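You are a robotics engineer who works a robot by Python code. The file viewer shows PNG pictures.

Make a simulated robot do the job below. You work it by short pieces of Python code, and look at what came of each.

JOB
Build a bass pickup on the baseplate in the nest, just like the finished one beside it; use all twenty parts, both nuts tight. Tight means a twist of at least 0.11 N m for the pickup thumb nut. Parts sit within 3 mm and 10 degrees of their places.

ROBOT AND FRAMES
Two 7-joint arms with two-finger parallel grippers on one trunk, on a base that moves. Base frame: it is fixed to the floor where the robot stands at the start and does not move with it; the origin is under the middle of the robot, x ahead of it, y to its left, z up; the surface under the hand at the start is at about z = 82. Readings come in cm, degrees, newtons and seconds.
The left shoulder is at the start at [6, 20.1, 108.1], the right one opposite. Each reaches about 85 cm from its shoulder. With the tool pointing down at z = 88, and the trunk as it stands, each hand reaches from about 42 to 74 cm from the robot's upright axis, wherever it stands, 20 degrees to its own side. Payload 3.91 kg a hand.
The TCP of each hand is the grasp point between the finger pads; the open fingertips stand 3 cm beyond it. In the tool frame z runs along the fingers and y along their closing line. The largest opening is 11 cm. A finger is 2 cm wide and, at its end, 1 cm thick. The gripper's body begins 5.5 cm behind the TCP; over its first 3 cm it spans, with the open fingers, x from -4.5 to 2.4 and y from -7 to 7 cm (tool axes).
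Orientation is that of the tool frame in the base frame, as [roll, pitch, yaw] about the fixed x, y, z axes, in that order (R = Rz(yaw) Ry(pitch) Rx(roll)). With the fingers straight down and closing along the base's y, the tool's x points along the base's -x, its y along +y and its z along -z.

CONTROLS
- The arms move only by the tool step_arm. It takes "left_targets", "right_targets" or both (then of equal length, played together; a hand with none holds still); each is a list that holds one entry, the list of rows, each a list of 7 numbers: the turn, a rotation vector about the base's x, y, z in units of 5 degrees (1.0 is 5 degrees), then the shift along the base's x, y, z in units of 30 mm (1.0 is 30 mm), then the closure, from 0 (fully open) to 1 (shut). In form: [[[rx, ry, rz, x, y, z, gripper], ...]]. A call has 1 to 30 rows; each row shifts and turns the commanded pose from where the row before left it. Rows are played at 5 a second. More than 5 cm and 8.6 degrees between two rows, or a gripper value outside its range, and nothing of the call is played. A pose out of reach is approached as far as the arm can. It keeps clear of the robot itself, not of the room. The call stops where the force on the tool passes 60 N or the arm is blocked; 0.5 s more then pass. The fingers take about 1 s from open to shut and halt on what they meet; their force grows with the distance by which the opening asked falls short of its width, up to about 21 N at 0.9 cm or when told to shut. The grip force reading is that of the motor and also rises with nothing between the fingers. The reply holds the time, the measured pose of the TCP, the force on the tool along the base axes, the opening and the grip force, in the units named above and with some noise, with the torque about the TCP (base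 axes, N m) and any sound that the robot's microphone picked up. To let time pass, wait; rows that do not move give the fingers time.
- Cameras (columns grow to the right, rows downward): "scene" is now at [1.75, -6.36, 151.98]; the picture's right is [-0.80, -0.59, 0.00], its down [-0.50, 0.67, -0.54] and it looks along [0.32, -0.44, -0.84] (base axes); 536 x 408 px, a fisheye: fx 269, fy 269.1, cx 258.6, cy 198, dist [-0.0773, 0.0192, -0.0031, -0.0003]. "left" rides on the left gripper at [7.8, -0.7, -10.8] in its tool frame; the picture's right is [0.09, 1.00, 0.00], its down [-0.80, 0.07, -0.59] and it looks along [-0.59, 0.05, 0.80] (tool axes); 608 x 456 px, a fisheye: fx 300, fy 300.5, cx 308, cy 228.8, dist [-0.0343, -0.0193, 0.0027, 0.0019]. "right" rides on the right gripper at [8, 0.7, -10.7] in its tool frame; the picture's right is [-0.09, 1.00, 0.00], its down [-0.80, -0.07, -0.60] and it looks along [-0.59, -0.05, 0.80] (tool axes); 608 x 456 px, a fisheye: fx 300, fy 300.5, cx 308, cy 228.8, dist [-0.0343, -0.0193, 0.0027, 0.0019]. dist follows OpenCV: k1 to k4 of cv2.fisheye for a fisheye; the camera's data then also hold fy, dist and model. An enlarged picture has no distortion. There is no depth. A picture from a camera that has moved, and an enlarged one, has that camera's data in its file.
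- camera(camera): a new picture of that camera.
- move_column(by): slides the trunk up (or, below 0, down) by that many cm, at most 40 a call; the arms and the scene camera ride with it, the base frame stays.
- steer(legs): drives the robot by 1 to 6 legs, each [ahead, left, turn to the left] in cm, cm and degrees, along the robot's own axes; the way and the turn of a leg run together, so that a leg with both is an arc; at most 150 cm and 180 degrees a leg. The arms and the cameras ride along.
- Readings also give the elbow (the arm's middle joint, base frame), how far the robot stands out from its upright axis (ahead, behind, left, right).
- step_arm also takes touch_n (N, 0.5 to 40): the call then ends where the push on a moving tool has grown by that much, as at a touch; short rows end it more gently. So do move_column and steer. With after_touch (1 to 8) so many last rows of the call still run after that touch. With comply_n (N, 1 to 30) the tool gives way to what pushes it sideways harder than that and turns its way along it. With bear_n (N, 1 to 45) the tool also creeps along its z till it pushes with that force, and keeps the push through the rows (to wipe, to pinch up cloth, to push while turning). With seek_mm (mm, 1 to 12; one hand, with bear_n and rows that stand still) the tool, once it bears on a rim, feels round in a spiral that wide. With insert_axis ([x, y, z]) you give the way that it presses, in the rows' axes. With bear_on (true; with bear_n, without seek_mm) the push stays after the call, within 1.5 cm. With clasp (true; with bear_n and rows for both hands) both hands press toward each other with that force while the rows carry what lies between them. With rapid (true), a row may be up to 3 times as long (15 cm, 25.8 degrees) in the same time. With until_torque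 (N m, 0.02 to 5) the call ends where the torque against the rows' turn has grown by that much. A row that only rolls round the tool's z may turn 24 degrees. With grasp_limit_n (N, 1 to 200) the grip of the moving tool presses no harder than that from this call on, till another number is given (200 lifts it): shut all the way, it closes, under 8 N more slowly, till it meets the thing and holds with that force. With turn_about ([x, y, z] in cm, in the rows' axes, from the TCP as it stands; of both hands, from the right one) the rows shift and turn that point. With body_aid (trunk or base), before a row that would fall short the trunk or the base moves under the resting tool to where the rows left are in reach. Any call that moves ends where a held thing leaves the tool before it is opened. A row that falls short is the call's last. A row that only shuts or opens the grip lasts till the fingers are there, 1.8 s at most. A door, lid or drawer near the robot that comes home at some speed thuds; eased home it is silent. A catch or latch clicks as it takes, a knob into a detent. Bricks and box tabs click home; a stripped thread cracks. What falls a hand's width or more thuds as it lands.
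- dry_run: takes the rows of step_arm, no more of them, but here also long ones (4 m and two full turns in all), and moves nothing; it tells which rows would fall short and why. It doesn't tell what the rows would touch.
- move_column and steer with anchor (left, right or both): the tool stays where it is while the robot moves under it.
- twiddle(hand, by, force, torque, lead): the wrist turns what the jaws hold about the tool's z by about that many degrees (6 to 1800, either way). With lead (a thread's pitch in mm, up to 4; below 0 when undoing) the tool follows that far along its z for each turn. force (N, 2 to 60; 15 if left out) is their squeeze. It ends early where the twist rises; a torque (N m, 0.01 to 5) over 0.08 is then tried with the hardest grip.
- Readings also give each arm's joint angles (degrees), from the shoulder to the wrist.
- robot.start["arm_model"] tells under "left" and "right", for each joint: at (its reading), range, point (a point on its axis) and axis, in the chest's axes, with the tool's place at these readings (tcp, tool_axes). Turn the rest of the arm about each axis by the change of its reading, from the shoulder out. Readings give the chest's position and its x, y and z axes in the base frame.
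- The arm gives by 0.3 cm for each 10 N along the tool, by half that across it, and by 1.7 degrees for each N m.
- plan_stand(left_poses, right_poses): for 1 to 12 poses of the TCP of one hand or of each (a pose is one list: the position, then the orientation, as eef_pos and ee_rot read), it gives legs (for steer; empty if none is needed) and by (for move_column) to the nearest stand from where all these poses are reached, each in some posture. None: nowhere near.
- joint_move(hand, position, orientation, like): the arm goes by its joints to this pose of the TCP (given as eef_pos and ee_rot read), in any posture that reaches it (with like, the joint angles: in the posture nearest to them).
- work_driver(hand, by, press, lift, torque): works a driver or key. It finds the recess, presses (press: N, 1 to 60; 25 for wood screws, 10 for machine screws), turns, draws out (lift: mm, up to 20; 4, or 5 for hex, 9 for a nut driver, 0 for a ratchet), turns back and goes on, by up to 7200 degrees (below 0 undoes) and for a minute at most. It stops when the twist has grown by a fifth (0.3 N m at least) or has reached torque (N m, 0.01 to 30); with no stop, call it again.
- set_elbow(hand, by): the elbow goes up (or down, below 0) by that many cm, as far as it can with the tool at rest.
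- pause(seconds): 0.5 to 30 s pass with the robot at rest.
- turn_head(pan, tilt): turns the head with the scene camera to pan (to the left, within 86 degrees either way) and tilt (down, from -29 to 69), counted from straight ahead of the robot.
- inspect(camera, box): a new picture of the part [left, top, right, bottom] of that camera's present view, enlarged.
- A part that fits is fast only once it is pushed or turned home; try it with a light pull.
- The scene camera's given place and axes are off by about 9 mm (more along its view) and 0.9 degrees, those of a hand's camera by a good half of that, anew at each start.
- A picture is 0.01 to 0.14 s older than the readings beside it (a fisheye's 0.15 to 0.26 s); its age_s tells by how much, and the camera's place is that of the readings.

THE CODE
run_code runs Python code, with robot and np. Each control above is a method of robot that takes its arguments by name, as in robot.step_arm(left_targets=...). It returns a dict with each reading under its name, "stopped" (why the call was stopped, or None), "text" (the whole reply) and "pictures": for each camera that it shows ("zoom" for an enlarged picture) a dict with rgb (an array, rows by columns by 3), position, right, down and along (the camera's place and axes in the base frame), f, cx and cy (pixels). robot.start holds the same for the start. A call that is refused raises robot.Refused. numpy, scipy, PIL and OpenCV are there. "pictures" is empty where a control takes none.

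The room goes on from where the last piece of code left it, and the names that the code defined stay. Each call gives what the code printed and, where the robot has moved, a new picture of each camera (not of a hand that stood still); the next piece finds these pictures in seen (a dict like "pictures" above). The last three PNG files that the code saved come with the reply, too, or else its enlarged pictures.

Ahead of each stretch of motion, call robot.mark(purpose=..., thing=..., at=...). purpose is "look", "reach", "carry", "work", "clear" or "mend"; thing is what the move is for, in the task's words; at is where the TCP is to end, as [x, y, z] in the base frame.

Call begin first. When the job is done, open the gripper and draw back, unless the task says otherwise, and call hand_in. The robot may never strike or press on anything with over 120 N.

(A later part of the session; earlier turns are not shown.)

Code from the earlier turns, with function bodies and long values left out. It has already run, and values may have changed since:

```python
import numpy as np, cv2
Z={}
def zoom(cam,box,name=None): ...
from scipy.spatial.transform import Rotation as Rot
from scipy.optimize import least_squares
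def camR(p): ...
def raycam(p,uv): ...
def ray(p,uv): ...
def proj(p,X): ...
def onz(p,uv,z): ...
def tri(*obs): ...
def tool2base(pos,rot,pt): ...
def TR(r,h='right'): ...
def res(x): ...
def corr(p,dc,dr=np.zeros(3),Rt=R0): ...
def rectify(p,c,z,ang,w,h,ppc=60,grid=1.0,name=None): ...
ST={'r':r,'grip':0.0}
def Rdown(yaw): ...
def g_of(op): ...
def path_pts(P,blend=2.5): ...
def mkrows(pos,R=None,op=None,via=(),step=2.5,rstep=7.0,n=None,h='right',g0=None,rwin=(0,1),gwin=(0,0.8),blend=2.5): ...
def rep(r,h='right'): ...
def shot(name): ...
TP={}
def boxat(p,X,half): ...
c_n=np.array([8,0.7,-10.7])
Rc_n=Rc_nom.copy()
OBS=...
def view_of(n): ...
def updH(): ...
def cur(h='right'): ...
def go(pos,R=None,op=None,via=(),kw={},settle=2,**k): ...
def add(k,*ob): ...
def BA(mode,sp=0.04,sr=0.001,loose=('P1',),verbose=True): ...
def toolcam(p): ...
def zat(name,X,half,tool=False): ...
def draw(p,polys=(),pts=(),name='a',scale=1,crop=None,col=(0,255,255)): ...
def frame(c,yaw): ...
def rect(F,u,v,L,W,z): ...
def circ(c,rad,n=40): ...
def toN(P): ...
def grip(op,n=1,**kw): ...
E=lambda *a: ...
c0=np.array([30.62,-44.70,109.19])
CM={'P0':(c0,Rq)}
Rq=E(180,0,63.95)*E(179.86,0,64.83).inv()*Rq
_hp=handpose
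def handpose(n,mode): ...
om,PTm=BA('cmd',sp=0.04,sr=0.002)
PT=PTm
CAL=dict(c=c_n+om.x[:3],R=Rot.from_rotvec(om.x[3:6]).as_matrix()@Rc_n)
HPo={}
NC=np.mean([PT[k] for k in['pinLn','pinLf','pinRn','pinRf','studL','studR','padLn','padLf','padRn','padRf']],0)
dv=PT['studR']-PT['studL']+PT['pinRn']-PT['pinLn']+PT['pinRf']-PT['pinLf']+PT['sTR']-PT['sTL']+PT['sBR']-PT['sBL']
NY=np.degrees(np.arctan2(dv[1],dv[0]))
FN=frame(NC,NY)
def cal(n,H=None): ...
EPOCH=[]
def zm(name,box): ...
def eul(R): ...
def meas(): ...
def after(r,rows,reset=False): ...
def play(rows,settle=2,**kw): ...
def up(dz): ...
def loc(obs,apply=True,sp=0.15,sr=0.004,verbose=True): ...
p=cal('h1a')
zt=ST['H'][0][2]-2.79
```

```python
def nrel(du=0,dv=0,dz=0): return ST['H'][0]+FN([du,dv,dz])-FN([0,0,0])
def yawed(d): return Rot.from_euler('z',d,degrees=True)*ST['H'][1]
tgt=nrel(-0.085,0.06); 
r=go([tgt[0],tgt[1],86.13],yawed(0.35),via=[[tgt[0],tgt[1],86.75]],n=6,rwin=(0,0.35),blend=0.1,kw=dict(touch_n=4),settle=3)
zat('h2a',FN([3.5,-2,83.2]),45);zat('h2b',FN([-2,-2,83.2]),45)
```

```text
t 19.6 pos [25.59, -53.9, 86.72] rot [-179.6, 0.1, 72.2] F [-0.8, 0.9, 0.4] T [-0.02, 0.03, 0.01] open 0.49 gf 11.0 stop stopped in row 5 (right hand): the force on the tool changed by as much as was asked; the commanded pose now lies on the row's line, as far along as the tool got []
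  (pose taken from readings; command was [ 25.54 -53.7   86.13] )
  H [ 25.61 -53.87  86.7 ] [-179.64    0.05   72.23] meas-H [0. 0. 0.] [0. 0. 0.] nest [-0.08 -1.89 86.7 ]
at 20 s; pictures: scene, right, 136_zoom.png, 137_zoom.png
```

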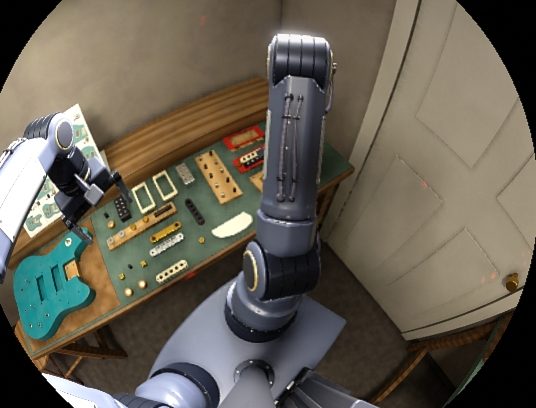

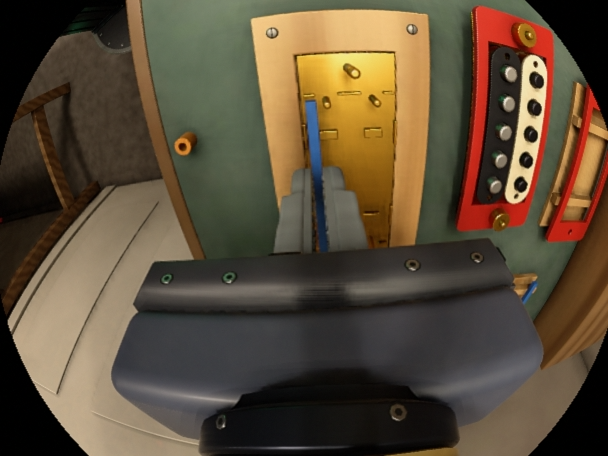

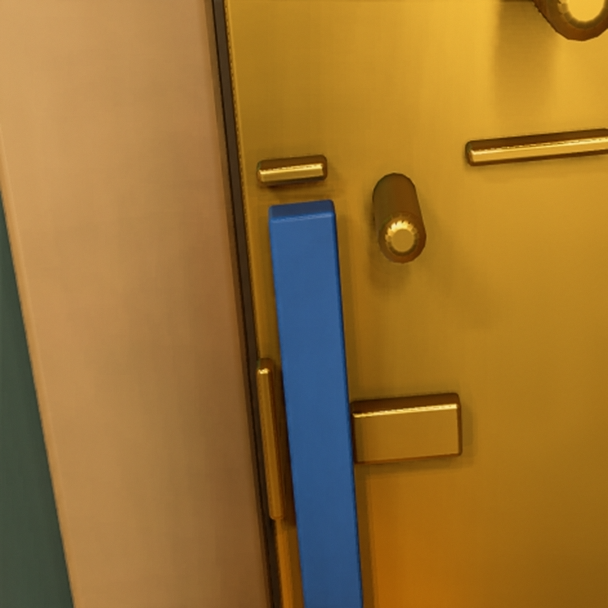

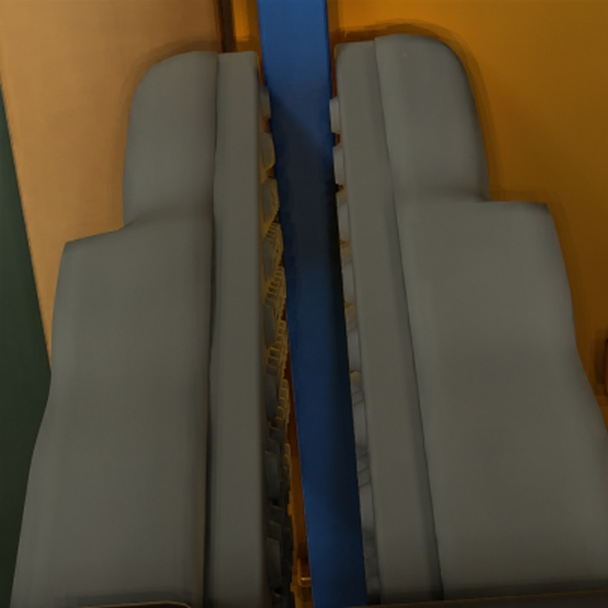

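```python
for n,k,uv in [('h1a','sTR',(84,63)),('h1a','studR',(375,250)),('h1a','pinRn',(277,382)),('h1a','pinRf',(447,364)),('h1a','padRn',(282,488)),('h1a','padRf',(428,474)),('h1a','cTR',(172,179)),('h1a','cBR',(533,134)),('h1c','sBR',(432,171)),('h1b','padLf',(438.5,292.5))]: add(k,(n,uv))
def feat(im):
    f=im.astype(np.float32)+4; sm=f.sum(2)
    return np.dstack([np.log(sm)*0.5,3*(f[...,0]-f[...,2])/sm,3*(f[...,0]-f[...,1])/sm]).astype(np.float32)
def hp(f,s_): return cv2.GaussianBlur(f,(0,0),1.0)-cv2.GaussianBlur(f,(0,0),s_)
PPC=60
def patch(p,P,half): return rectify(p,P,P[2],0,2*half,2*half,PPC,grid=0)
def match(k,p,half=0.55,srch=0.45):
    P=PT[k]; d=P-p['position']; d/=np.linalg.norm(d); best=None
    for n,uv in OBS[k]:
        q=cal(n); e=P-q['position']; L=np.linalg.norm(e); e/=L
        m=half*q['f']/L*0.9
        if min(uv)<m or max(uv)>608-m: continue
        sc=np.degrees(np.arccos(np.clip(d@e,-1,1)))+ (0 if q['f']/L>45 else 8)
        if best is None or sc<best[0]: best=(sc,q,uv)
    if best is None: return None
    _,q,uv=best; Pq=onz(q,uv,P[2])
    T=hp(feat(patch(q,Pq,half+0.3)),9)[18:-18,18:-18]; I=hp(feat(patch(p,P,half+srch+0.3)),9)[18:-18,18:-18]
    S=cv2.matchTemplate(I,T,cv2.TM_CCOEFF_NORMED); j,i=np.unravel_index(S.argmax(),S.shape)
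    if not(0<i<S.shape[1]-1 and 0<j<S.shape[0]-1): return None
    di=0.5*(S[j,i-1]-S[j,i+1])/(S[j,i-1]-2*S[j,i]+S[j,i+1]); dj=0.5*(S[j-1,i]-S[j+1,i])/(S[j-1,i]-2*S[j,i]+S[j+1,i])
    off=np.array([(i+di+T.shape[1]/2-I.shape[1]/2)/PPC,-(j+dj+T.shape[0]/2-I.shape[0]/2)/PPC,0])
    return S.max(),proj(p,P+off)[0],off
LM=['sTL','sBL','sTR','sBR','cTL','cBL','cTR','cBR','padLn','padLf','padRn','padRf','hbL','hcL','hbR','hcR','mp1','mp2','mp5']
def visible(P):
    u,v=proj(cal('now'),P)[0]; 
    if not(12<u<596 and 10<v<245-0.06*(u-150) and np.hypot(u-308,v-229)<310): return False
    tc=toolcam('now'); op=ST['r']['right_opening']/2
    for sy in(-1,1):
        Q=proj(tc,[[x,sy*y,z] for x in(-1,1.1) for y in(op,op+1.4) for z in(3,-4)]).astype(np.float32)
        if cv2.pointPolygonTest(cv2.convexHull(Q),(float(u),float(v)),True)>-6: return False
    return True
def autoloc(keys=None,thr=0.62,apply=True,**kw):
    obs=[];info=[]
    for k in (keys or LM):
        if not visible(PT[k]): continue
        zat('lm_'+k,PT[k],45); m=match(k,cal('lm_'+k))
        if m is None: continue
        info.append('%s:%.2f'%(k,m[0]))
        if m[0]>thr: obs.append(('lm_'+k,k,m[1]))
    print(' '.join(info))
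    if len(obs)>=3: return loc(obs,apply,**kw)
    print('too few marks')
autoloc()
p=cal('h2a'); zt=ST['H'][0][2]-2.79
print('spacer end top',toN(onz(p,[(270,221),(336,215)],zt)),toN(onz(p,[(299,606),(362,606)],zt)))
print('spacer far',toN(onz(cal('h2b'),[(314,604),(366,602)],zt)))
F=FN
draw(cal('h2a'),[rect(F,0,-2.0,9.5,.52,zt),(rect(F,2.71,-1.18,.48,.98,83.27),(255,0,255))],name='a')
```

```text
sTR:0.74 sBR:0.63 cTR:0.92 cBR:0.93 padLf:0.90 padRn:0.90 padRf:0.96 hbL:0.83 hcL:0.80 hbR:0.87 hcR:0.87 mp1:0.68 mp2:0.83 mp5:0.87
loc d [-0.06  0.13 -0.08] [ 0.12 -0.77 -0.07] res [  4.1   1.1   2.1   0.2  -1.4   0.5   1.7  -1.3  -0.6  -0.8 -12.    1.   -0.8  -1.9   3.3  -0.4   0.7  -2.    0.2   0.1  -1.5   0.4  -0.7   1.4  -0.1   0.8
   0.5   0.1] -> nest [ 0.02 -1.98 86.62] [179.66  -0.3   72.17]
spacer end top [[ 4.73 -2.23 83.83]
 [ 4.73 -1.7  83.83]] [[ 1.4  -2.28 83.83]
 [ 1.35 -1.7  83.83]]
spacer far [[-4.74 -2.21 83.83]
 [-4.76 -1.7  83.83]]
at 20 s; pictures: a.png
```

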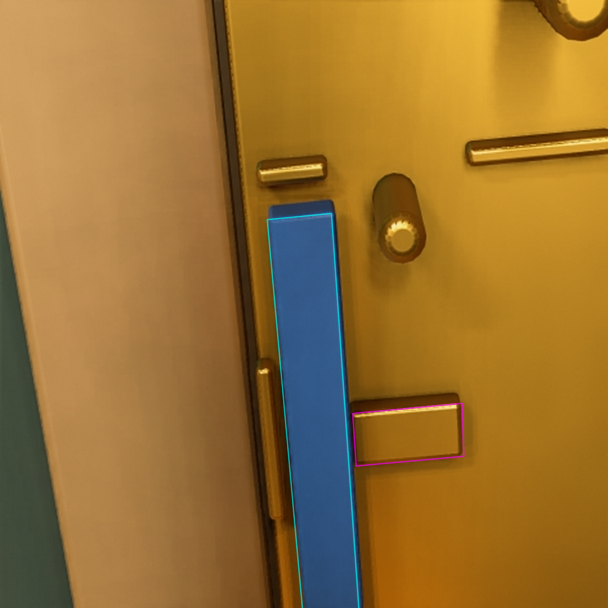

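```python
np.set_printoptions(precision=3,suppress=True,linewidth=160)
print(ST['r']['text'][:1500])
print('g1c',onz(toolcam('g1c'),[(264,137),(312,132),(264,125),(310,121)],2.79))
print('h1a',onz(toolcam('h1a'),[(201,372),(238,370),(201,363),(236,360)],2.79))
print('h2a',onz(toolcam('h2a'),[(270,221),(336,215),(270,206),(333,200)],2.79))
print('h1b',onz(toolcam('h1b'),[(218,447),(250,445)],2.79),'h2b',onz(toolcam('h2b'),[(314,604),(366,602)],2.79))
H=autoloc(['sTR','sBR','cTR','cBR','padLf','padRf','hbL','hcL','hbR','hcR','mp2','mp5'],apply=False,sr=0.01)
zat('h2c',[-3,0,3],25,tool=True);zat('h2d',[1.5,0,3],25,tool=True)
```

```text
time: 19.6
left_eef_pos: [37.35, -5.36, 114.19]
left_ee_rot: [180.0, -0.1, 180.0]
left_contact_force: [0.6, 0.6, 1.2]
left_ft_torque: [0.04, 0.02, 0.0]
left_opening: 11.01
left_grip_force: 0.1
left_joint angles: [-48.6, 30.3, -2.9, 84.1, -12.5, 80.6, 49.6]
left_elbow: [17.45, 18.12, 139.89]
right_eef_pos: [25.59, -53.9, 86.72]
right_ee_rot: [-179.6, 0.1, 72.2]
right_contact_force: [-0.8, 0.9, 0.4]
right_ft_torque: [-0.02, 0.03, 0.01]
right_opening: 0.49
right_grip_force: 11.0
right_joint angles: [38.3, 25.5, -25.4, 106.7, 0.8, 32.5, 47.4]
right_elbow: [17.31, -39.25, 133.61]
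right joints allow a turn about the tool's z of: [170.0, -270.0]
trunk travel left (down, up): [-52.5, 6.5]
robot x, y, heading: [-0.07, -0.08, 0.3]
stands out: [42.7, 28.7, 29.7, 59.5]
chest position: [0.13, -0.2, 108.06]
chest axes: [[1.0, 0.0, -0.0013], [0.0, 1.0, 0.0013], [0.0013, -0.0013, 1.0]]
head pan, tilt: [-53.6, 56.9]
stopped in row 5 (right hand): the force on the tool changed by as much as was asked; the commanded pose now lies on the row's line, as far along as the tool got
g1c [[ 4.691 -0.251  2.79 ]
 [ 4.692  0.285  2.79 ]
 [ 4.815 -0.238  2.79 ]
 [ 4.807  0.272  2.79 ]]
h1a [[ 4.695 -0.228  2.79 ]
 [ 4.67   0.304  2.79 ]
 [ 4.815 -0.216  2.79 ]
 [ 4.806  0.286  2.79 ]]
h2a [[ 4.705 -0.242  2.79 ]
 [ 4.699  0.292  2.79 ]
 [ 4.817 -0.231  2.79 ]
 [ 4.813  0.276  2.79 ]]
h1b [[-4.809 -0.279  2.79 ]
 [-4.815  0.225  2.79 ]] h2b [[-4.798 -0.278  2.79 ]
 [-4.82   0.23   2.79 ]]
sTR:0.74 sBR:0.63 cTR:0.92 cBR:0.93 padLf:0.89 padRf:0.98 hbL:0.83 hcL:0.80 hbR:0.87 hcR:0.86 mp2:0.82 mp5:0.85
loc d [ 0.004 -0.002 -0.027] [-0.05  -0.097  0.002] res [ 2.7  1.1  1.6 -0.  -2.4  0.4  1.5 -1.  -1.7  0.3 -1.9 -0.5  2.3 -0.5  0.3 -1.5 -0.1  0.2 -1.6  0.5 -0.2  0.8  0.6  0.1] -> nest [ 0.02  -1.972 86.594] [179.549  -0.284  72.17 ]
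at 20 s; pictures: 164_zoom.png, 165_zoom.png, 166_zoom.png
```

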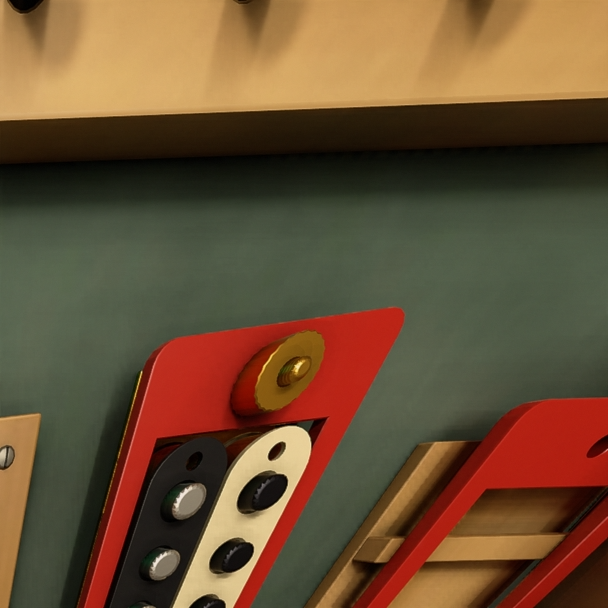

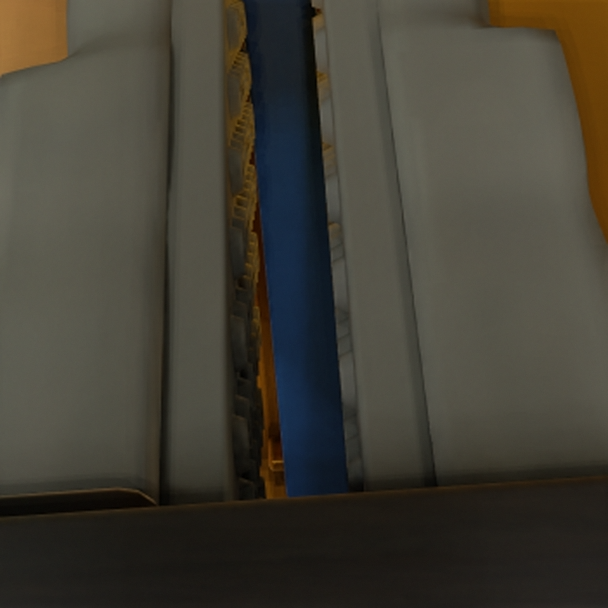

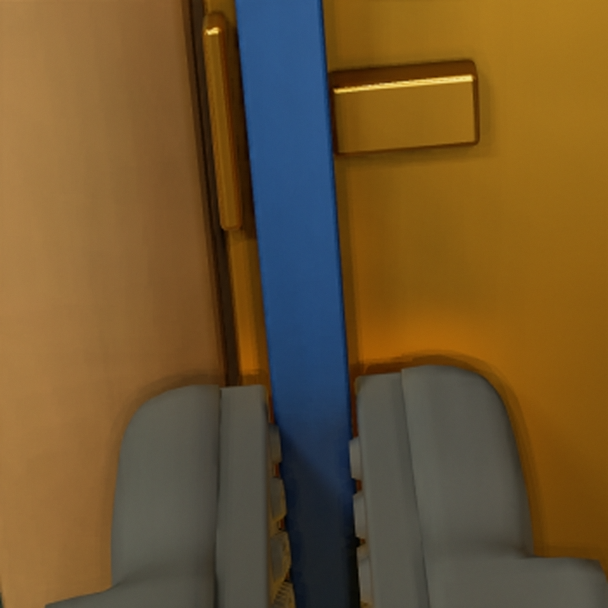

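```python
tgt=nrel(0.02,-0.07)
r=go([tgt[0],tgt[1],86.2],None,via=[[tgt[0],tgt[1],86.61]],n=6,blend=0.02,kw=dict(touch_n=4),settle=3)
autoloc(['sTR','sBR','cTR','cBR','padLf','padRf','hbL','hcL','hbR','hcR','mp2','mp5'])
zat('h3a',FN([3.5,-2,83.2]),45);zat('h3c',[-3,0,3],25,tool=True);zat('h3d',[1.5,0,3],25,tool=True)
```

```text
t 21.4 pos [25.43, -53.73, 86.48] rot [-179.8, 0.3, 72.1] F [0.1, -0.2, -0.5] T [0.03, 0.0, -0.01] open 0.49 gf 10.8 stop stopped in row 7 (right hand): the force on the tool changed by as much as was asked; the commanded pose now lies on the row's line, as far along as the tool got []
  (pose taken from readings; command was [ 25.49  -53.702  86.2  ] )
  H [ 25.472 -53.713  86.466] [-179.771    0.321   72.118] meas-H [0. 0. 0.] [0. 0. 0.] nest [ 0.025 -2.06  86.466]
sTR:0.74 sBR:0.64 cTR:0.98 cBR:0.99 padLf:0.94 padRf:0.96 hbL:0.82 hcL:0.78 hbR:0.87 hcR:0.85 mp2:0.82 mp5:0.87
loc d [ 0.016  0.048 -0.019] [ 0.1   -0.537  0.113] res [ 1.4  1.   0.5 -0.5 -1.9  0.2  1.1 -1.6  0.3 -0.8 -1.9  0.   1.8  0.2 -0.  -0.6  0.1  0.1 -0.7  0.3 -0.8  2.   0.4  0.2] -> nest [ 0.075 -2.06  86.446] [179.748   0.061  72.229]
at 21 s; pictures: scene, 181_zoom.png, 182_zoom.png, 183_zoom.png
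```

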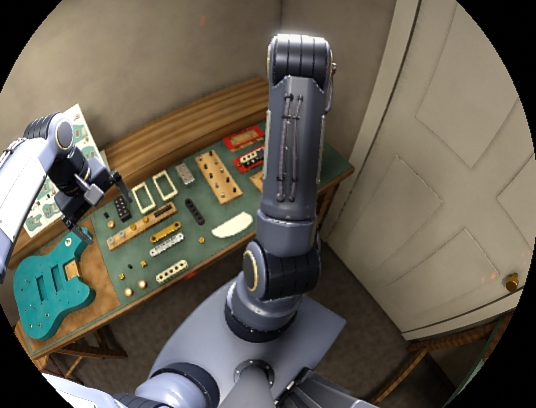

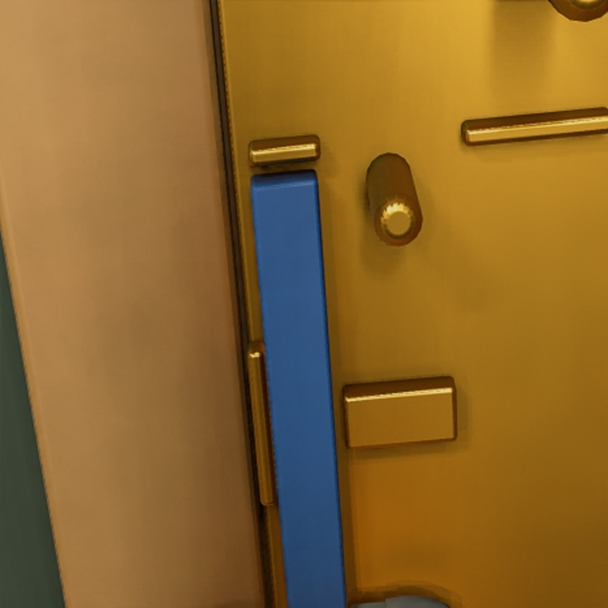

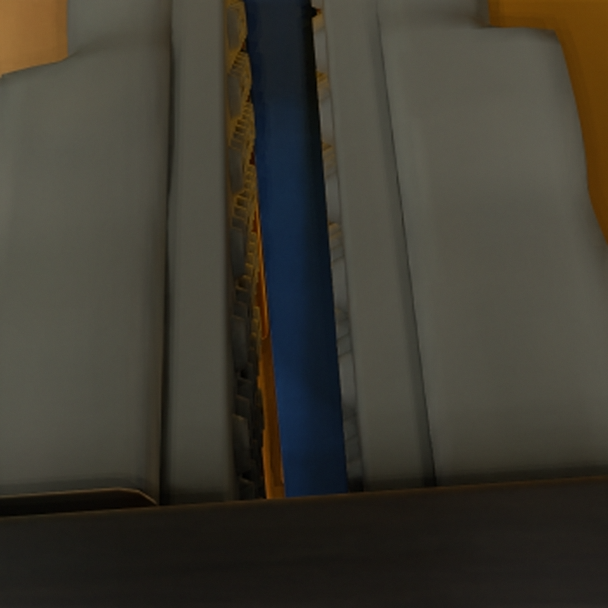

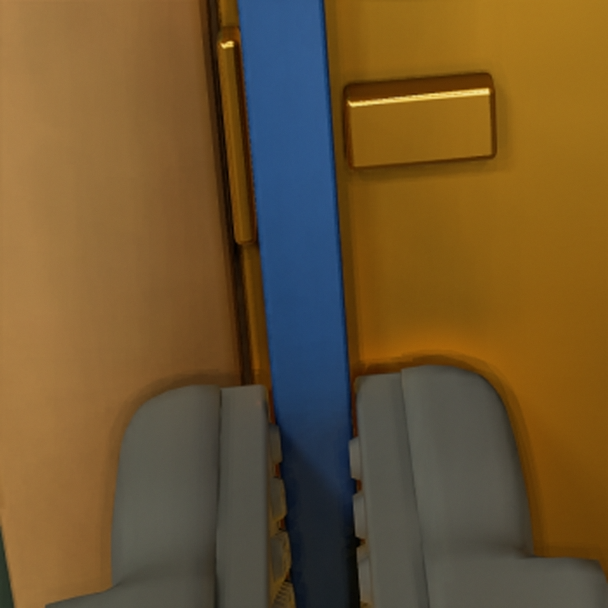

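```python
print('rail top',tri((cal('P4a'),(589,139)),(cal('mag1'),(482,552)),(cal('P3d'),(521,165))),tri((cal('P4a'),(580,186)),(cal('mag1'),(452,543)),(cal('P3d'),(513,206))))
print('spacer2 top',PT['s2n'],'bottom',tri((cal('P4a'),(504,68)),(cal('mag1'),(528,516))))
tgt=nrel(-0.02,0.04)
r=go([tgt[0],tgt[1],86.2],None,via=[[tgt[0],tgt[1],86.43]],n=3,blend=0.02,settle=4)
LMN=['sTR','sBR','cTR','cBR','padLf','padRf','hbL','hcL','hbR','hcR','mp2','mp5']
autoloc(LMN)
zat('h3a',FN([3.5,-2,83.2]),45);zat('h3c',[-3,0,3],25,tool=True);zat('h3d',[1.5,0,3],25,tool=True)
```

```text
rail top (array([ 42.537, -73.138,  83.284]), array([0.027, 0.043, 0.021])) (array([ 42.237, -73.844,  83.252]), array([0.006, 0.007, 0.006]))
spacer2 top [ 41.899 -71.547  83.596] bottom (array([ 41.64 , -71.4  ,  83.207]), array([0.002, 0.002]))
t 22.8 pos [25.54, -53.67, 86.42] rot [-179.8, 0.2, 72.4] F [0.52, 1.09, 3.05] T [0.15, 0.01, -0.01] open 0.49 gf 10.7 stop None []
  H [ 25.519 -53.697  86.2  ] [179.748   0.061  72.229] meas-H [ 0.024 -0.016  0.187] [0.07  0.473 0.093] nest [ 0.055 -2.02  86.2  ]
sTR:0.74 sBR:0.63 cTR:0.98 cBR:0.99 padLf:0.94 padRf:0.97 hbL:0.82 hcL:0.78 hbR:0.86 hcR:0.85 mp2:0.81 mp5:0.85
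loc d [-0.054  0.005  0.126] [ 0.111 -0.21   0.027] res [ 0.7  0.8  0.7 -0.1 -2.2  0.2  1.5 -1.3  0.7 -0.3 -1.6 -0.5  1.3  0.3  0.  -0.7  0.4  0.1 -1.   0.4 -1.2  1.7  0.4  0.3] -> nest [ 0.044 -2.073 86.326] [179.582  -0.109  72.256]
at 23 s; pictures: scene, 199_zoom.png, 200_zoom.png, 201_zoom.png
```

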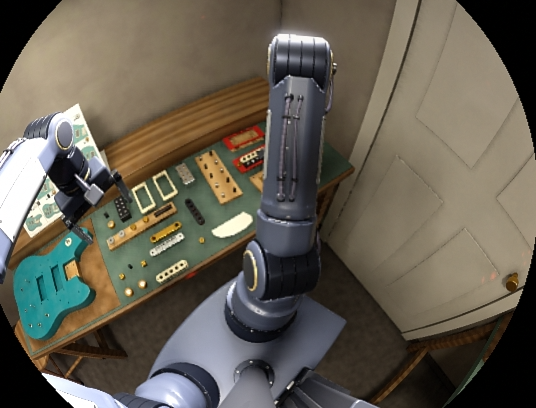

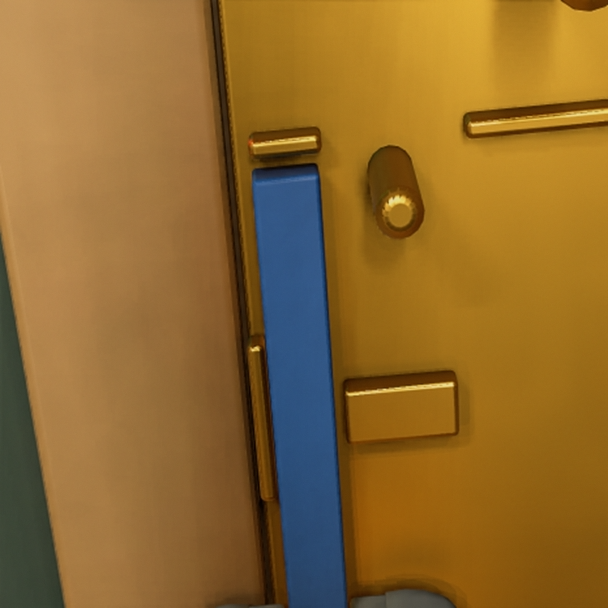

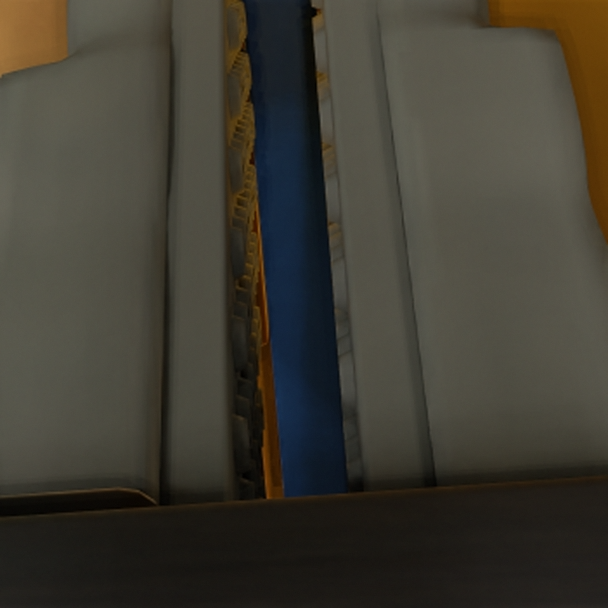

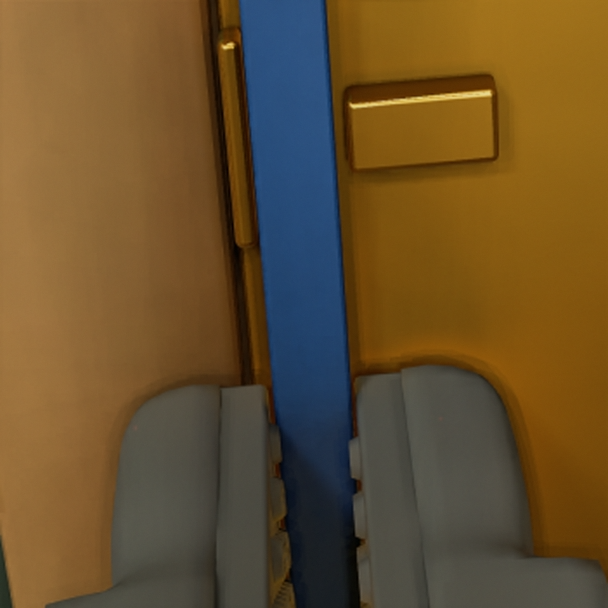

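```python
ST['H']=(FN([0.055,-2.02,86.2]),E(179.748,0.061,72.229))
tgt=nrel(-0.02,0.015)
rows=mkrows([tgt[0],tgt[1],86.48],yawed(-0.25),n=2)
dz=lambda d,g=None:[0,0,0,0,0,d/3,ST['grip'] if g is None else g]
rows+=[dz(0),dz(-0.12),dz(-0.12),dz(-0.09)]
r=play(rows,settle=4)
autoloc(LMN,apply=False)
zat('h3a',FN([3.5,-2,83.2]),45);zat('h3c',[-3,0,3],25,tool=True);zat('h3d',[1.5,0,3],25,tool=True)
```

```text
t 24.9 pos [25.48, -53.76, 86.4] rot [-179.7, 0.2, 72.4] F [0.71, 1.8, 5.27] T [0.17, 0.01, -0.01] open 0.49 gf 10.9 stop None []
  H [ 25.528 -53.721  86.15 ] [179.748   0.061  71.979] meas-H [-0.01  -0.031  0.17 ] [0.064 0.523 0.339] nest [ 0.035 -2.005 86.15 ]
sTR:0.73 sBR:0.63 cTR:0.99 cBR:0.97 padLf:0.91 padRf:0.97 hbL:0.81 hcL:0.78 hbR:0.86 hcR:0.86 mp2:0.83 mp5:0.87
loc d [-0.013  0.022  0.151] [ 0.053 -0.322  0.225] res [ 0.8  2.2  0.8 -0.  -2.  -0.1  1.9 -1.5 -0.2 -0.2 -1.2 -0.8  2.1  0.3 -0.1 -0.9  0.1  0.  -0.9  0.1 -0.8  1.6  0.5  0.3] -> nest [ 0.052 -2.024 86.301] [179.458  -0.088  72.204]
at 25 s; pictures: scene, 217_zoom.png, 218_zoom.png, 219_zoom.png
```

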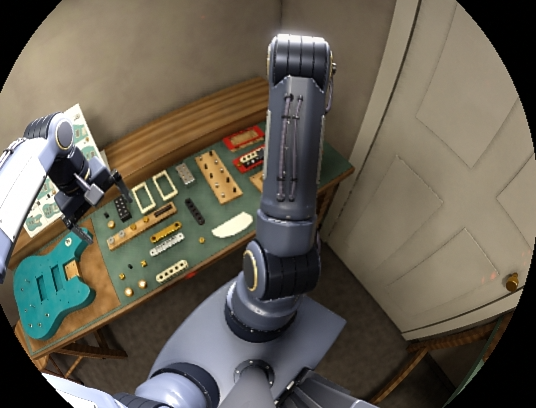

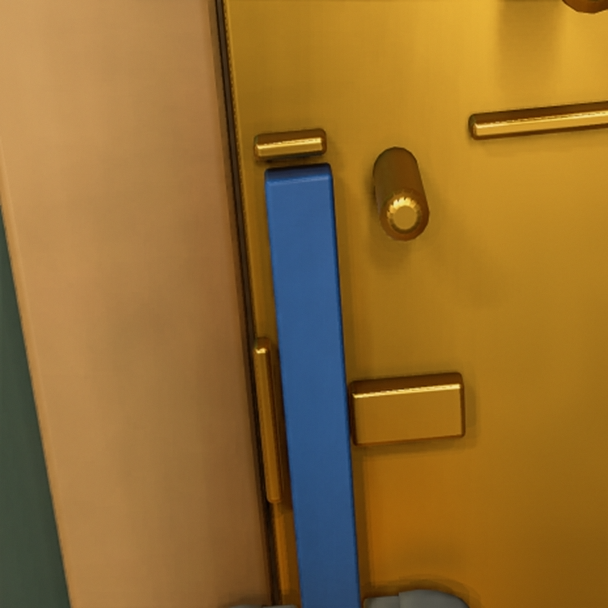

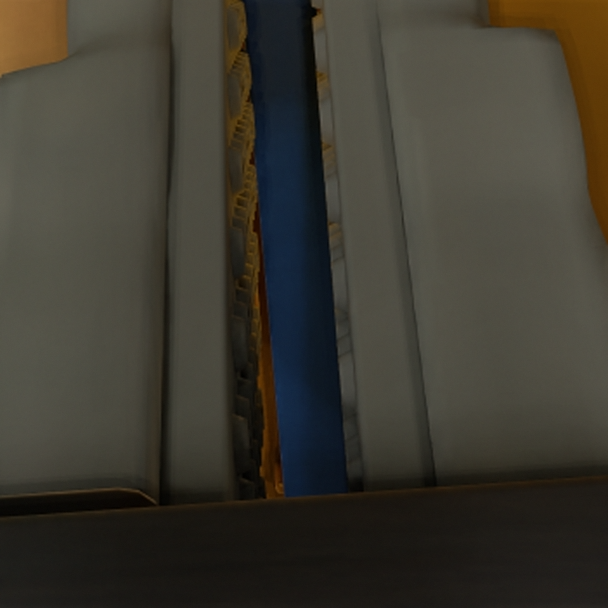

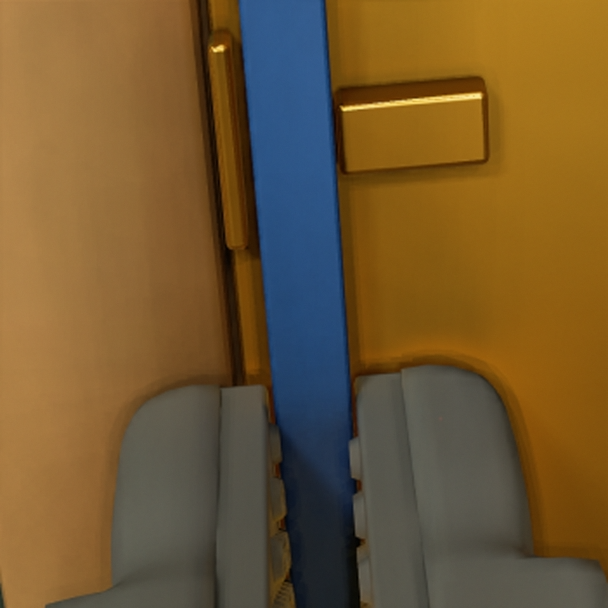

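```python
robot.mark(purpose='clear',thing='first spacer',at=up(3).tolist())
r=grip(1.7,settle=1)
zat('k1',FN([3.5,-1,83.2]),60)
S2=(PT['s2n']+PT['s2f'])/2; d=PT['s2n']-PT['s2f']; S2y=np.degrees(np.arctan2(d[1],d[0])); print(S2,S2y)
robot.mark(purpose='reach',thing='second spacer',at=[S2[0],S2[1],86.36])
ST['H']=(ST['H'][0],E(179.9,0,72.15))
r=go([S2[0],S2[1],86.36],S2y,via=[up(4.3),[S2[0],S2[1],90.2]],step=2.2,rwin=(0.15,0.8),blend=2)
zat('g2a',[2.3,0,3],65,tool=True)
draw(cal('g2a'),[rect(frame(S2,S2y),0,0,9.5,.53,83.6)],name='b'); draw(cal('k1'),name='a')
```

```text
t 26.3 pos [25.56, -53.83, 86.43] rot [-179.6, 0.0, 72.3] F [0.25, -0.09, 0.08] T [-0.01, 0.01, -0.01] open 1.69 gf 0.0 stop None []
  H [ 25.528 -53.721  86.15 ] [179.748   0.061  71.979] meas-H [ 0.066 -0.102  0.256] [0.223 0.591 0.293] nest [ 0.035 -2.005 86.15 ]
[ 39.814 -75.862  83.597] 64.20226341300445
t 30.6 pos [39.8, -76.04, 86.29] rot [-179.8, 0.3, 64.4] F [0.02, 0.18, -0.5] T [0.0, 0.0, 0.05] open 1.69 gf 0.0 stop None []
  H [ 39.814 -75.862  86.36 ] [180.      0.     64.202] meas-H [ 0.033 -0.169  0.026] [-0.248  0.32   0.128] nest [-16.531  18.486  86.36 ]
at 31 s; pictures: scene, right, b.png, a.png
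```

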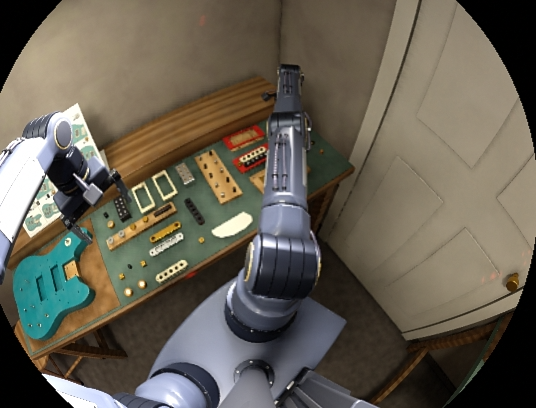

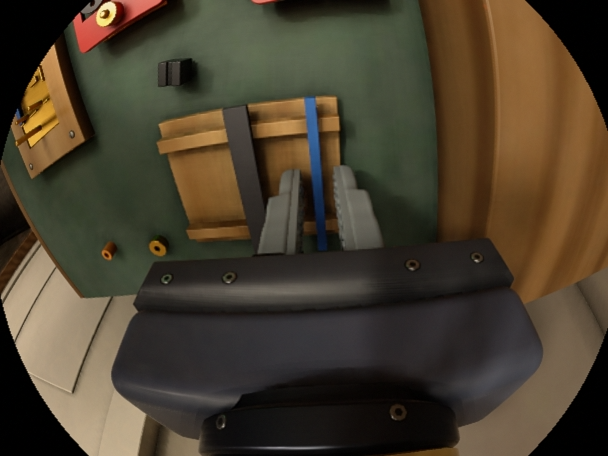

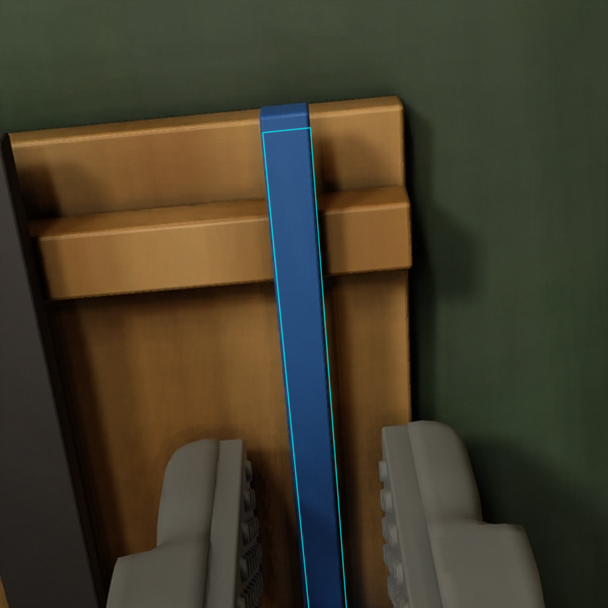

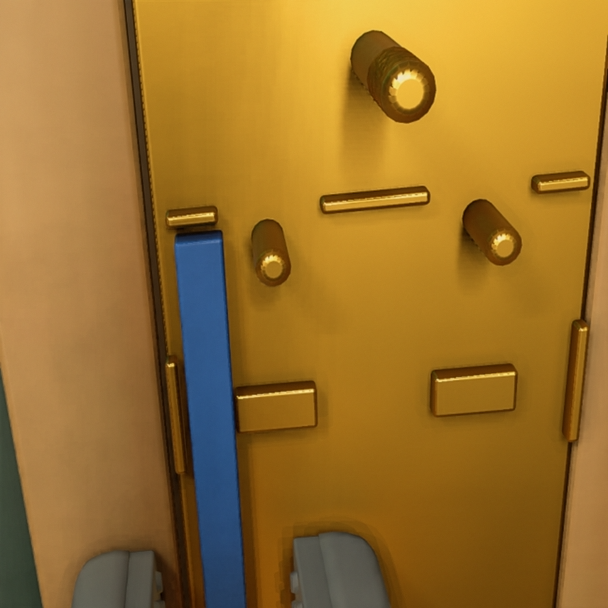

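```python
zm('P5a',[150,80,350,250]);zm('P5b',[90,215,180,275]);zm('P5c',[15,80,115,180])
for n,ks in (('P5a',['mgn','s2n']),('P5c',['sTL','sBL']),('P5b',['slF','nutF'])):
    print(n,{k:proj(cal(n),PT[k])[0].round(1).tolist() for k in ks})
```

```text
P5a {'mgn': [296.0, 188.3], 's2n': [499.0, 168.1]}
P5c {'sTL': [204.8, 567.6], 'sBL': [323.1, 533.0]}
P5b {'slF': [154.3, 361.9], 'nutF': [490.5, 318.3]}
at 31 s; pictures: 228_zoom.png, 229_zoom.png, 230_zoom.png
```

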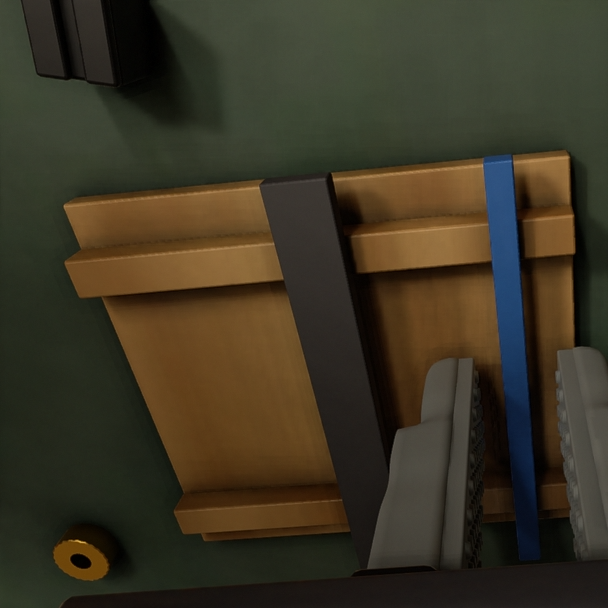

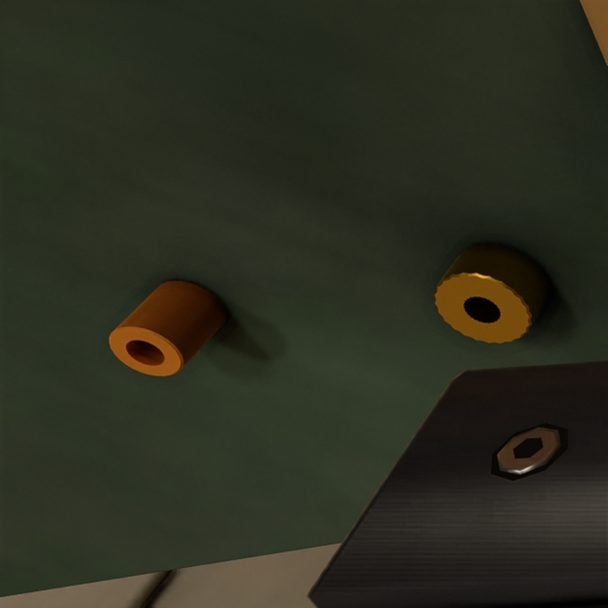

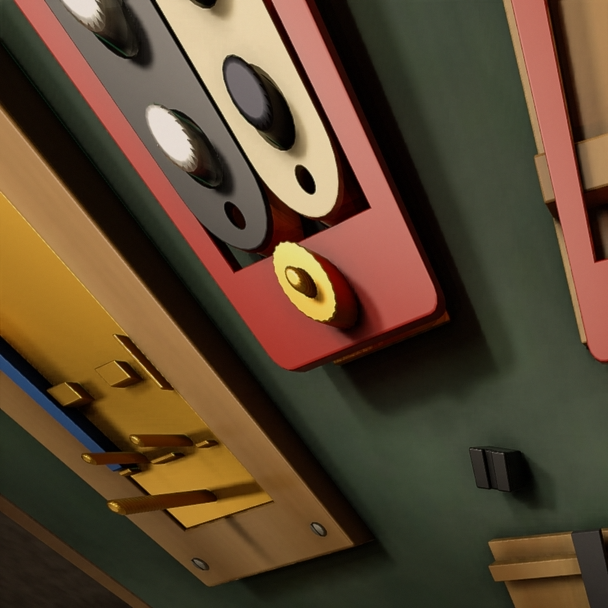

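```python
H=loc([('P5a','mgn',(296,182)),('P5a','s2n',(499,162)),('P5b','slF',(146,352)),('P5b','nutF',(482,309)),('P5c','sTL',(200,564)),('P5c','sBL',(318,529)),('P5c','hbL',(235,215)),('P5c','hcL',(305,179))])
print(H[0])
r=grip(0)
zat('g2c',[2.3,0,3],65,tool=True)
def blue_edges(n,zt,xs=(4.4,3.6,2.8,2.0,1.4)):
    tc=toolcam(n); out=[]
    for x in xs:
        ys=np.linspace(-0.6,0.6,241); uv=proj(tc,np.c_[ys*0+x,ys,ys*0+zt]).astype(np.float32)
        c=cv2.remap(np.ascontiguousarray(tc['rgb']),uv[None,:,0],uv[None,:,1],cv2.INTER_LINEAR)[0].astype(float)
        m=np.where(c[:,2]>c[:,0]+8)[0]
        if len(m): out.append((x,ys[m[0]],ys[m[-1]],(ys[m[0]]+ys[m[-1]])/2))
    xs=np.linspace(4.2,5.4,241); uv=proj(tc,np.c_[xs,xs*0,xs*0+zt+0.42]).astype(np.float32)
    c=cv2.remap(np.ascontiguousarray(tc['rgb']),uv[None,:,0],uv[None,:,1],cv2.INTER_LINEAR)[0].astype(float)
    print(np.array(out),'end',xs[np.where(c[:,2]>c[:,0]+8)[0][-1]])
blue_edges('g1c',2.79); blue_edges('g2c',H[0][2]-83.6)
robot.mark(purpose='carry',thing='second spacer',at=FN([0,2.05,86.3]).tolist())
r=go(FN([-0.08,2.04,86.95]),NY,via=[up(4.2),FN([0,2.05,90.6])],step=2.0,rwin=(0.15,0.8),blend=2)
autoloc(LMN+['padRn'])
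zat('h4a',FN([3.5,2,83.2]),45);zat('h4c',[-3,0,3],25,tool=True);zat('h4d',[2.3,0,3],65,tool=True)
```

```text
loc d [-0.01  -0.095 -0.023] [-0.443  0.253  0.213] res [-3.2 -0.1 -1.3  0.3 -0.   0.4  2.   0.5 -0.9 -0.2  0.6  0.2  0.6 -0.7  1.9 -1.2] -> nest [-16.624  18.506  86.337] [-179.964    0.509   64.415]
[ 39.804 -75.956  86.337]
t 32.2 pos [39.76, -75.87, 86.37] rot [-179.8, 0.3, 64.4] F [0.05, -0.05, 0.09] T [0.0, 0.0, -0.01] open 0.48 gf 9.5 stop None []
  H [ 39.804 -75.956  86.337] [-179.964    0.509   64.415] meas-H [ 0.016 -0.009  0.116] [ 0.175  0.059 -0.074] nest [-16.624  18.506  86.337]
[[ 4.4   -0.26   0.28   0.01 ]
 [ 3.6   -0.26   0.29   0.015]
 [ 2.8   -0.275  0.285  0.005]
 [ 2.    -0.265  0.275  0.005]
 [ 1.4   -0.27   0.275  0.003]] end 4.74
[[ 4.4   -0.26   0.275  0.008]
 [ 3.6   -0.265  0.285  0.01 ]
 [ 2.8   -0.265  0.27   0.003]
 [ 2.    -0.27   0.265 -0.002]
 [ 1.4   -0.27   0.265 -0.002]] end 5.0
t 36.7 pos [29.42, -55.04, 86.95] rot [-179.6, -0.1, 71.4] F [-0.27, -0.23, -0.19] T [0.03, 0.0, 0.02] open 0.48 gf 9.8 stop None []
  H [ 29.334 -55.094  86.95 ] [180.      0.     71.785] meas-H [ 0.076 -0.03  -0.034] [ 0.171  0.331 -0.369] nest [-0.08  2.04 86.95]
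sTR:0.68 sBR:0.62 cTR:0.80 cBR:0.92 padRf:0.65 hbL:0.79 hcL:0.84 hbR:0.97 hcR:0.95 mp2:0.82 mp5:0.97 padRn:0.78
loc d [0.073 0.017 0.015] [ 0.113 -0.237 -0.425] res [  0.8   2.    1.9   0.2  -3.9   0.9  -1.3  -1.1  21.4  -5.    2.4   0.4  -0.   -1.4  -0.1   0.5  -0.2   0.2  -1.    3.2   0.2   0.9 -11.8  -0.9] -> nest [-0.041  2.104 86.965] [179.811  -0.182  71.361]
at 37 s; pictures: scene, right, 248_zoom.png, 249_zoom.png, 250_zoom.png
```

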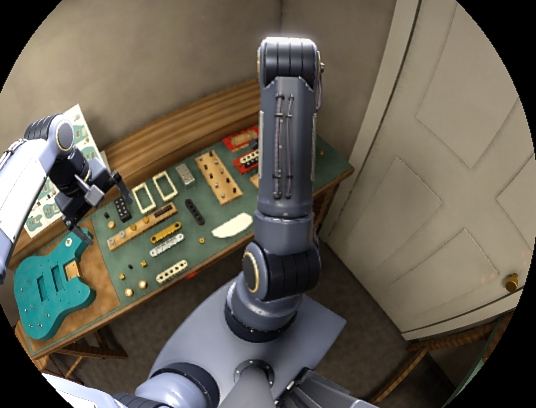

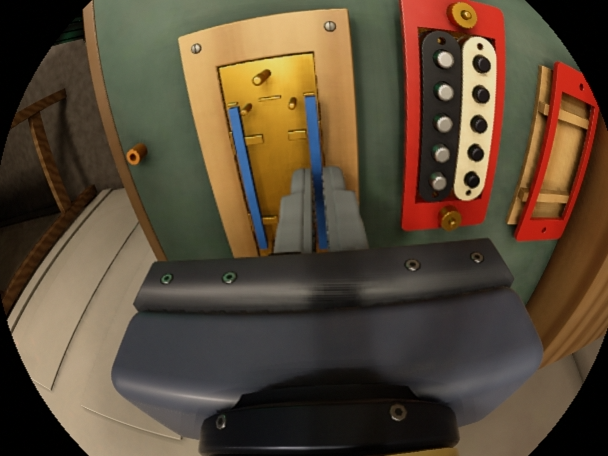

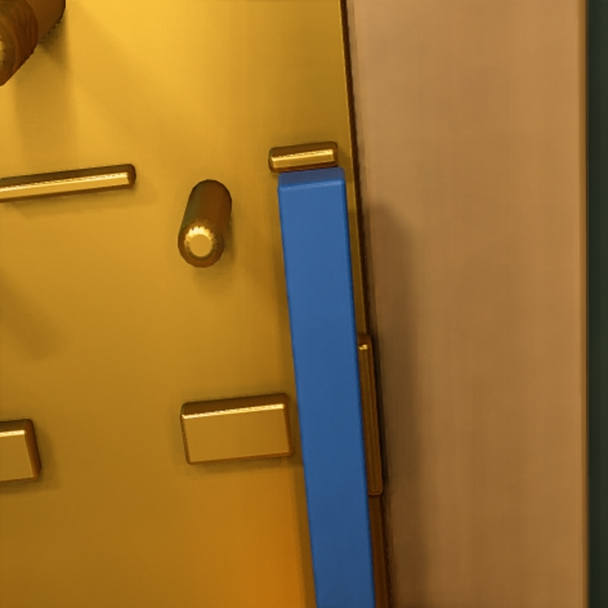

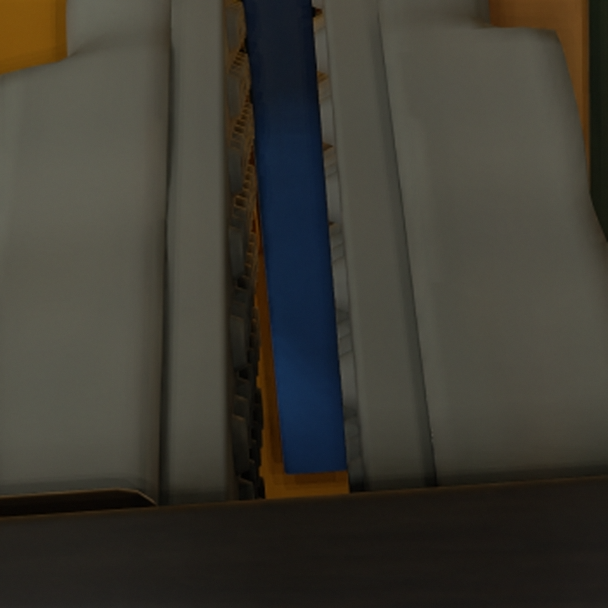

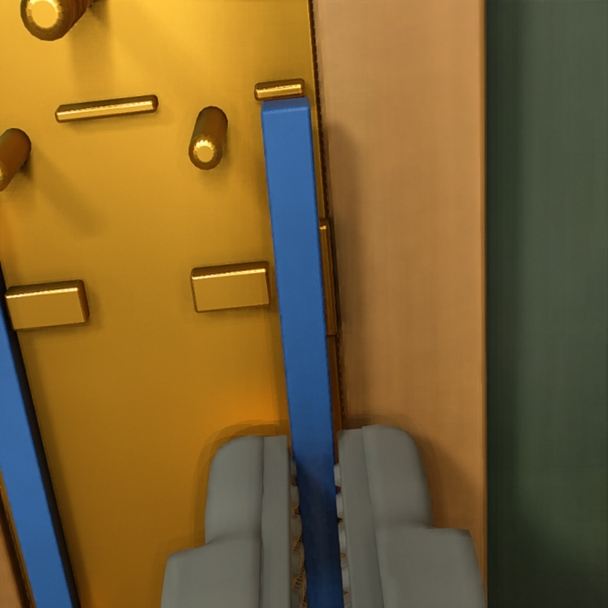

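```python
zt=ST['H'][0][2]-2.76
p=cal('h4a')
print('near',toN(onz(p,[(279,189),(346,185)],zt)),'mid',toN(onz(p,[(315,606),(375,606)],zt)),'far',toN(onz(cal('h4c'),[(285,472),(347,471)],zt)))
print('rib',toN(onz(p,[(269,160),(339,154),(270,171),(339,165)],83.2)))
print('pad',toN(onz(p,[(181,417),(290,406),(186,464),(293,456)],83.28)))
print('fence',toN(onz(p,[(359,346),(373,345),(370,496),(383,495)],83.2)))
```

```text
near [[ 4.914  1.899 84.205]
 [ 4.888  2.433 84.205]] mid [[ 1.348  1.835 84.205]
 [ 1.291  2.385 84.205]] far [[-4.567  1.799 84.205]
 [-4.61   2.318 84.205]]
rib [[ 4.947  1.808 83.2  ]
 [ 4.931  2.4   83.2  ]
 [ 4.861  1.807 83.2  ]
 [ 4.847  2.392 83.2  ]]
pad [[ 2.905  0.763 83.28 ]
 [ 2.901  1.766 83.28 ]
 [ 2.468  0.746 83.28 ]
 [ 2.439  1.745 83.28 ]]
fence [[ 3.344  2.437 83.2  ]
 [ 3.339  2.562 83.2  ]
 [ 1.955  2.426 83.2  ]
 [ 1.951  2.549 83.2  ]]
at 37 s; pictures: none, as the robot has not moved
```

```python
tgt=nrel(-0.16,-0.01)
rows=mkrows([tgt[0],tgt[1],86.75],yawed(0.6),n=2)+[dz(-0.06),dz(-0.14),dz(-0.14),dz(-0.14),dz(-0.1)]
r=play(rows,settle=4,touch_n=8)
autoloc(LMN,apply=False)
zat('h4a',FN([3.5,2,83.2]),45);zat('h4c',[-3,0,3],25,tool=True)
```

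```text
t 39.1 pos [29.28, -55.16, 86.45] rot [-179.5, -0.1, 71.9] F [-0.98, 1.14, 4.21] T [0.01, -0.02, 0.02] open 0.48 gf 9.2 stop None []
  H [ 29.348 -55.226  86.17 ] [179.811  -0.182  71.961] meas-H [-0.045  0.025  0.234] [ 0.113  0.67  -0.035] nest [-0.201  2.094 86.17 ]
sTR:0.68 sBR:0.61 cTR:0.83 cBR:0.92 padRf:0.65 hbL:0.79 hcL:0.83 hbR:0.95 hcR:0.94 mp2:0.72 mp5:0.87
loc d [-0.025  0.034  0.196] [ 0.062 -0.173 -0.084] res [ 0.1  1.7 -5.2 -0.4 -1.1 -1.  25.3 -5.4  2.1  0.8 -0.2 -0.8 -0.1  0.3 -0.7  0.2 -1.   3.1  0.   0.9] -> nest [-0.176  2.06  86.366] [179.666  -0.295  71.878]
at 39 s; pictures: scene, right, 264_zoom.png, 265_zoom.png, 266_zoom.png
```

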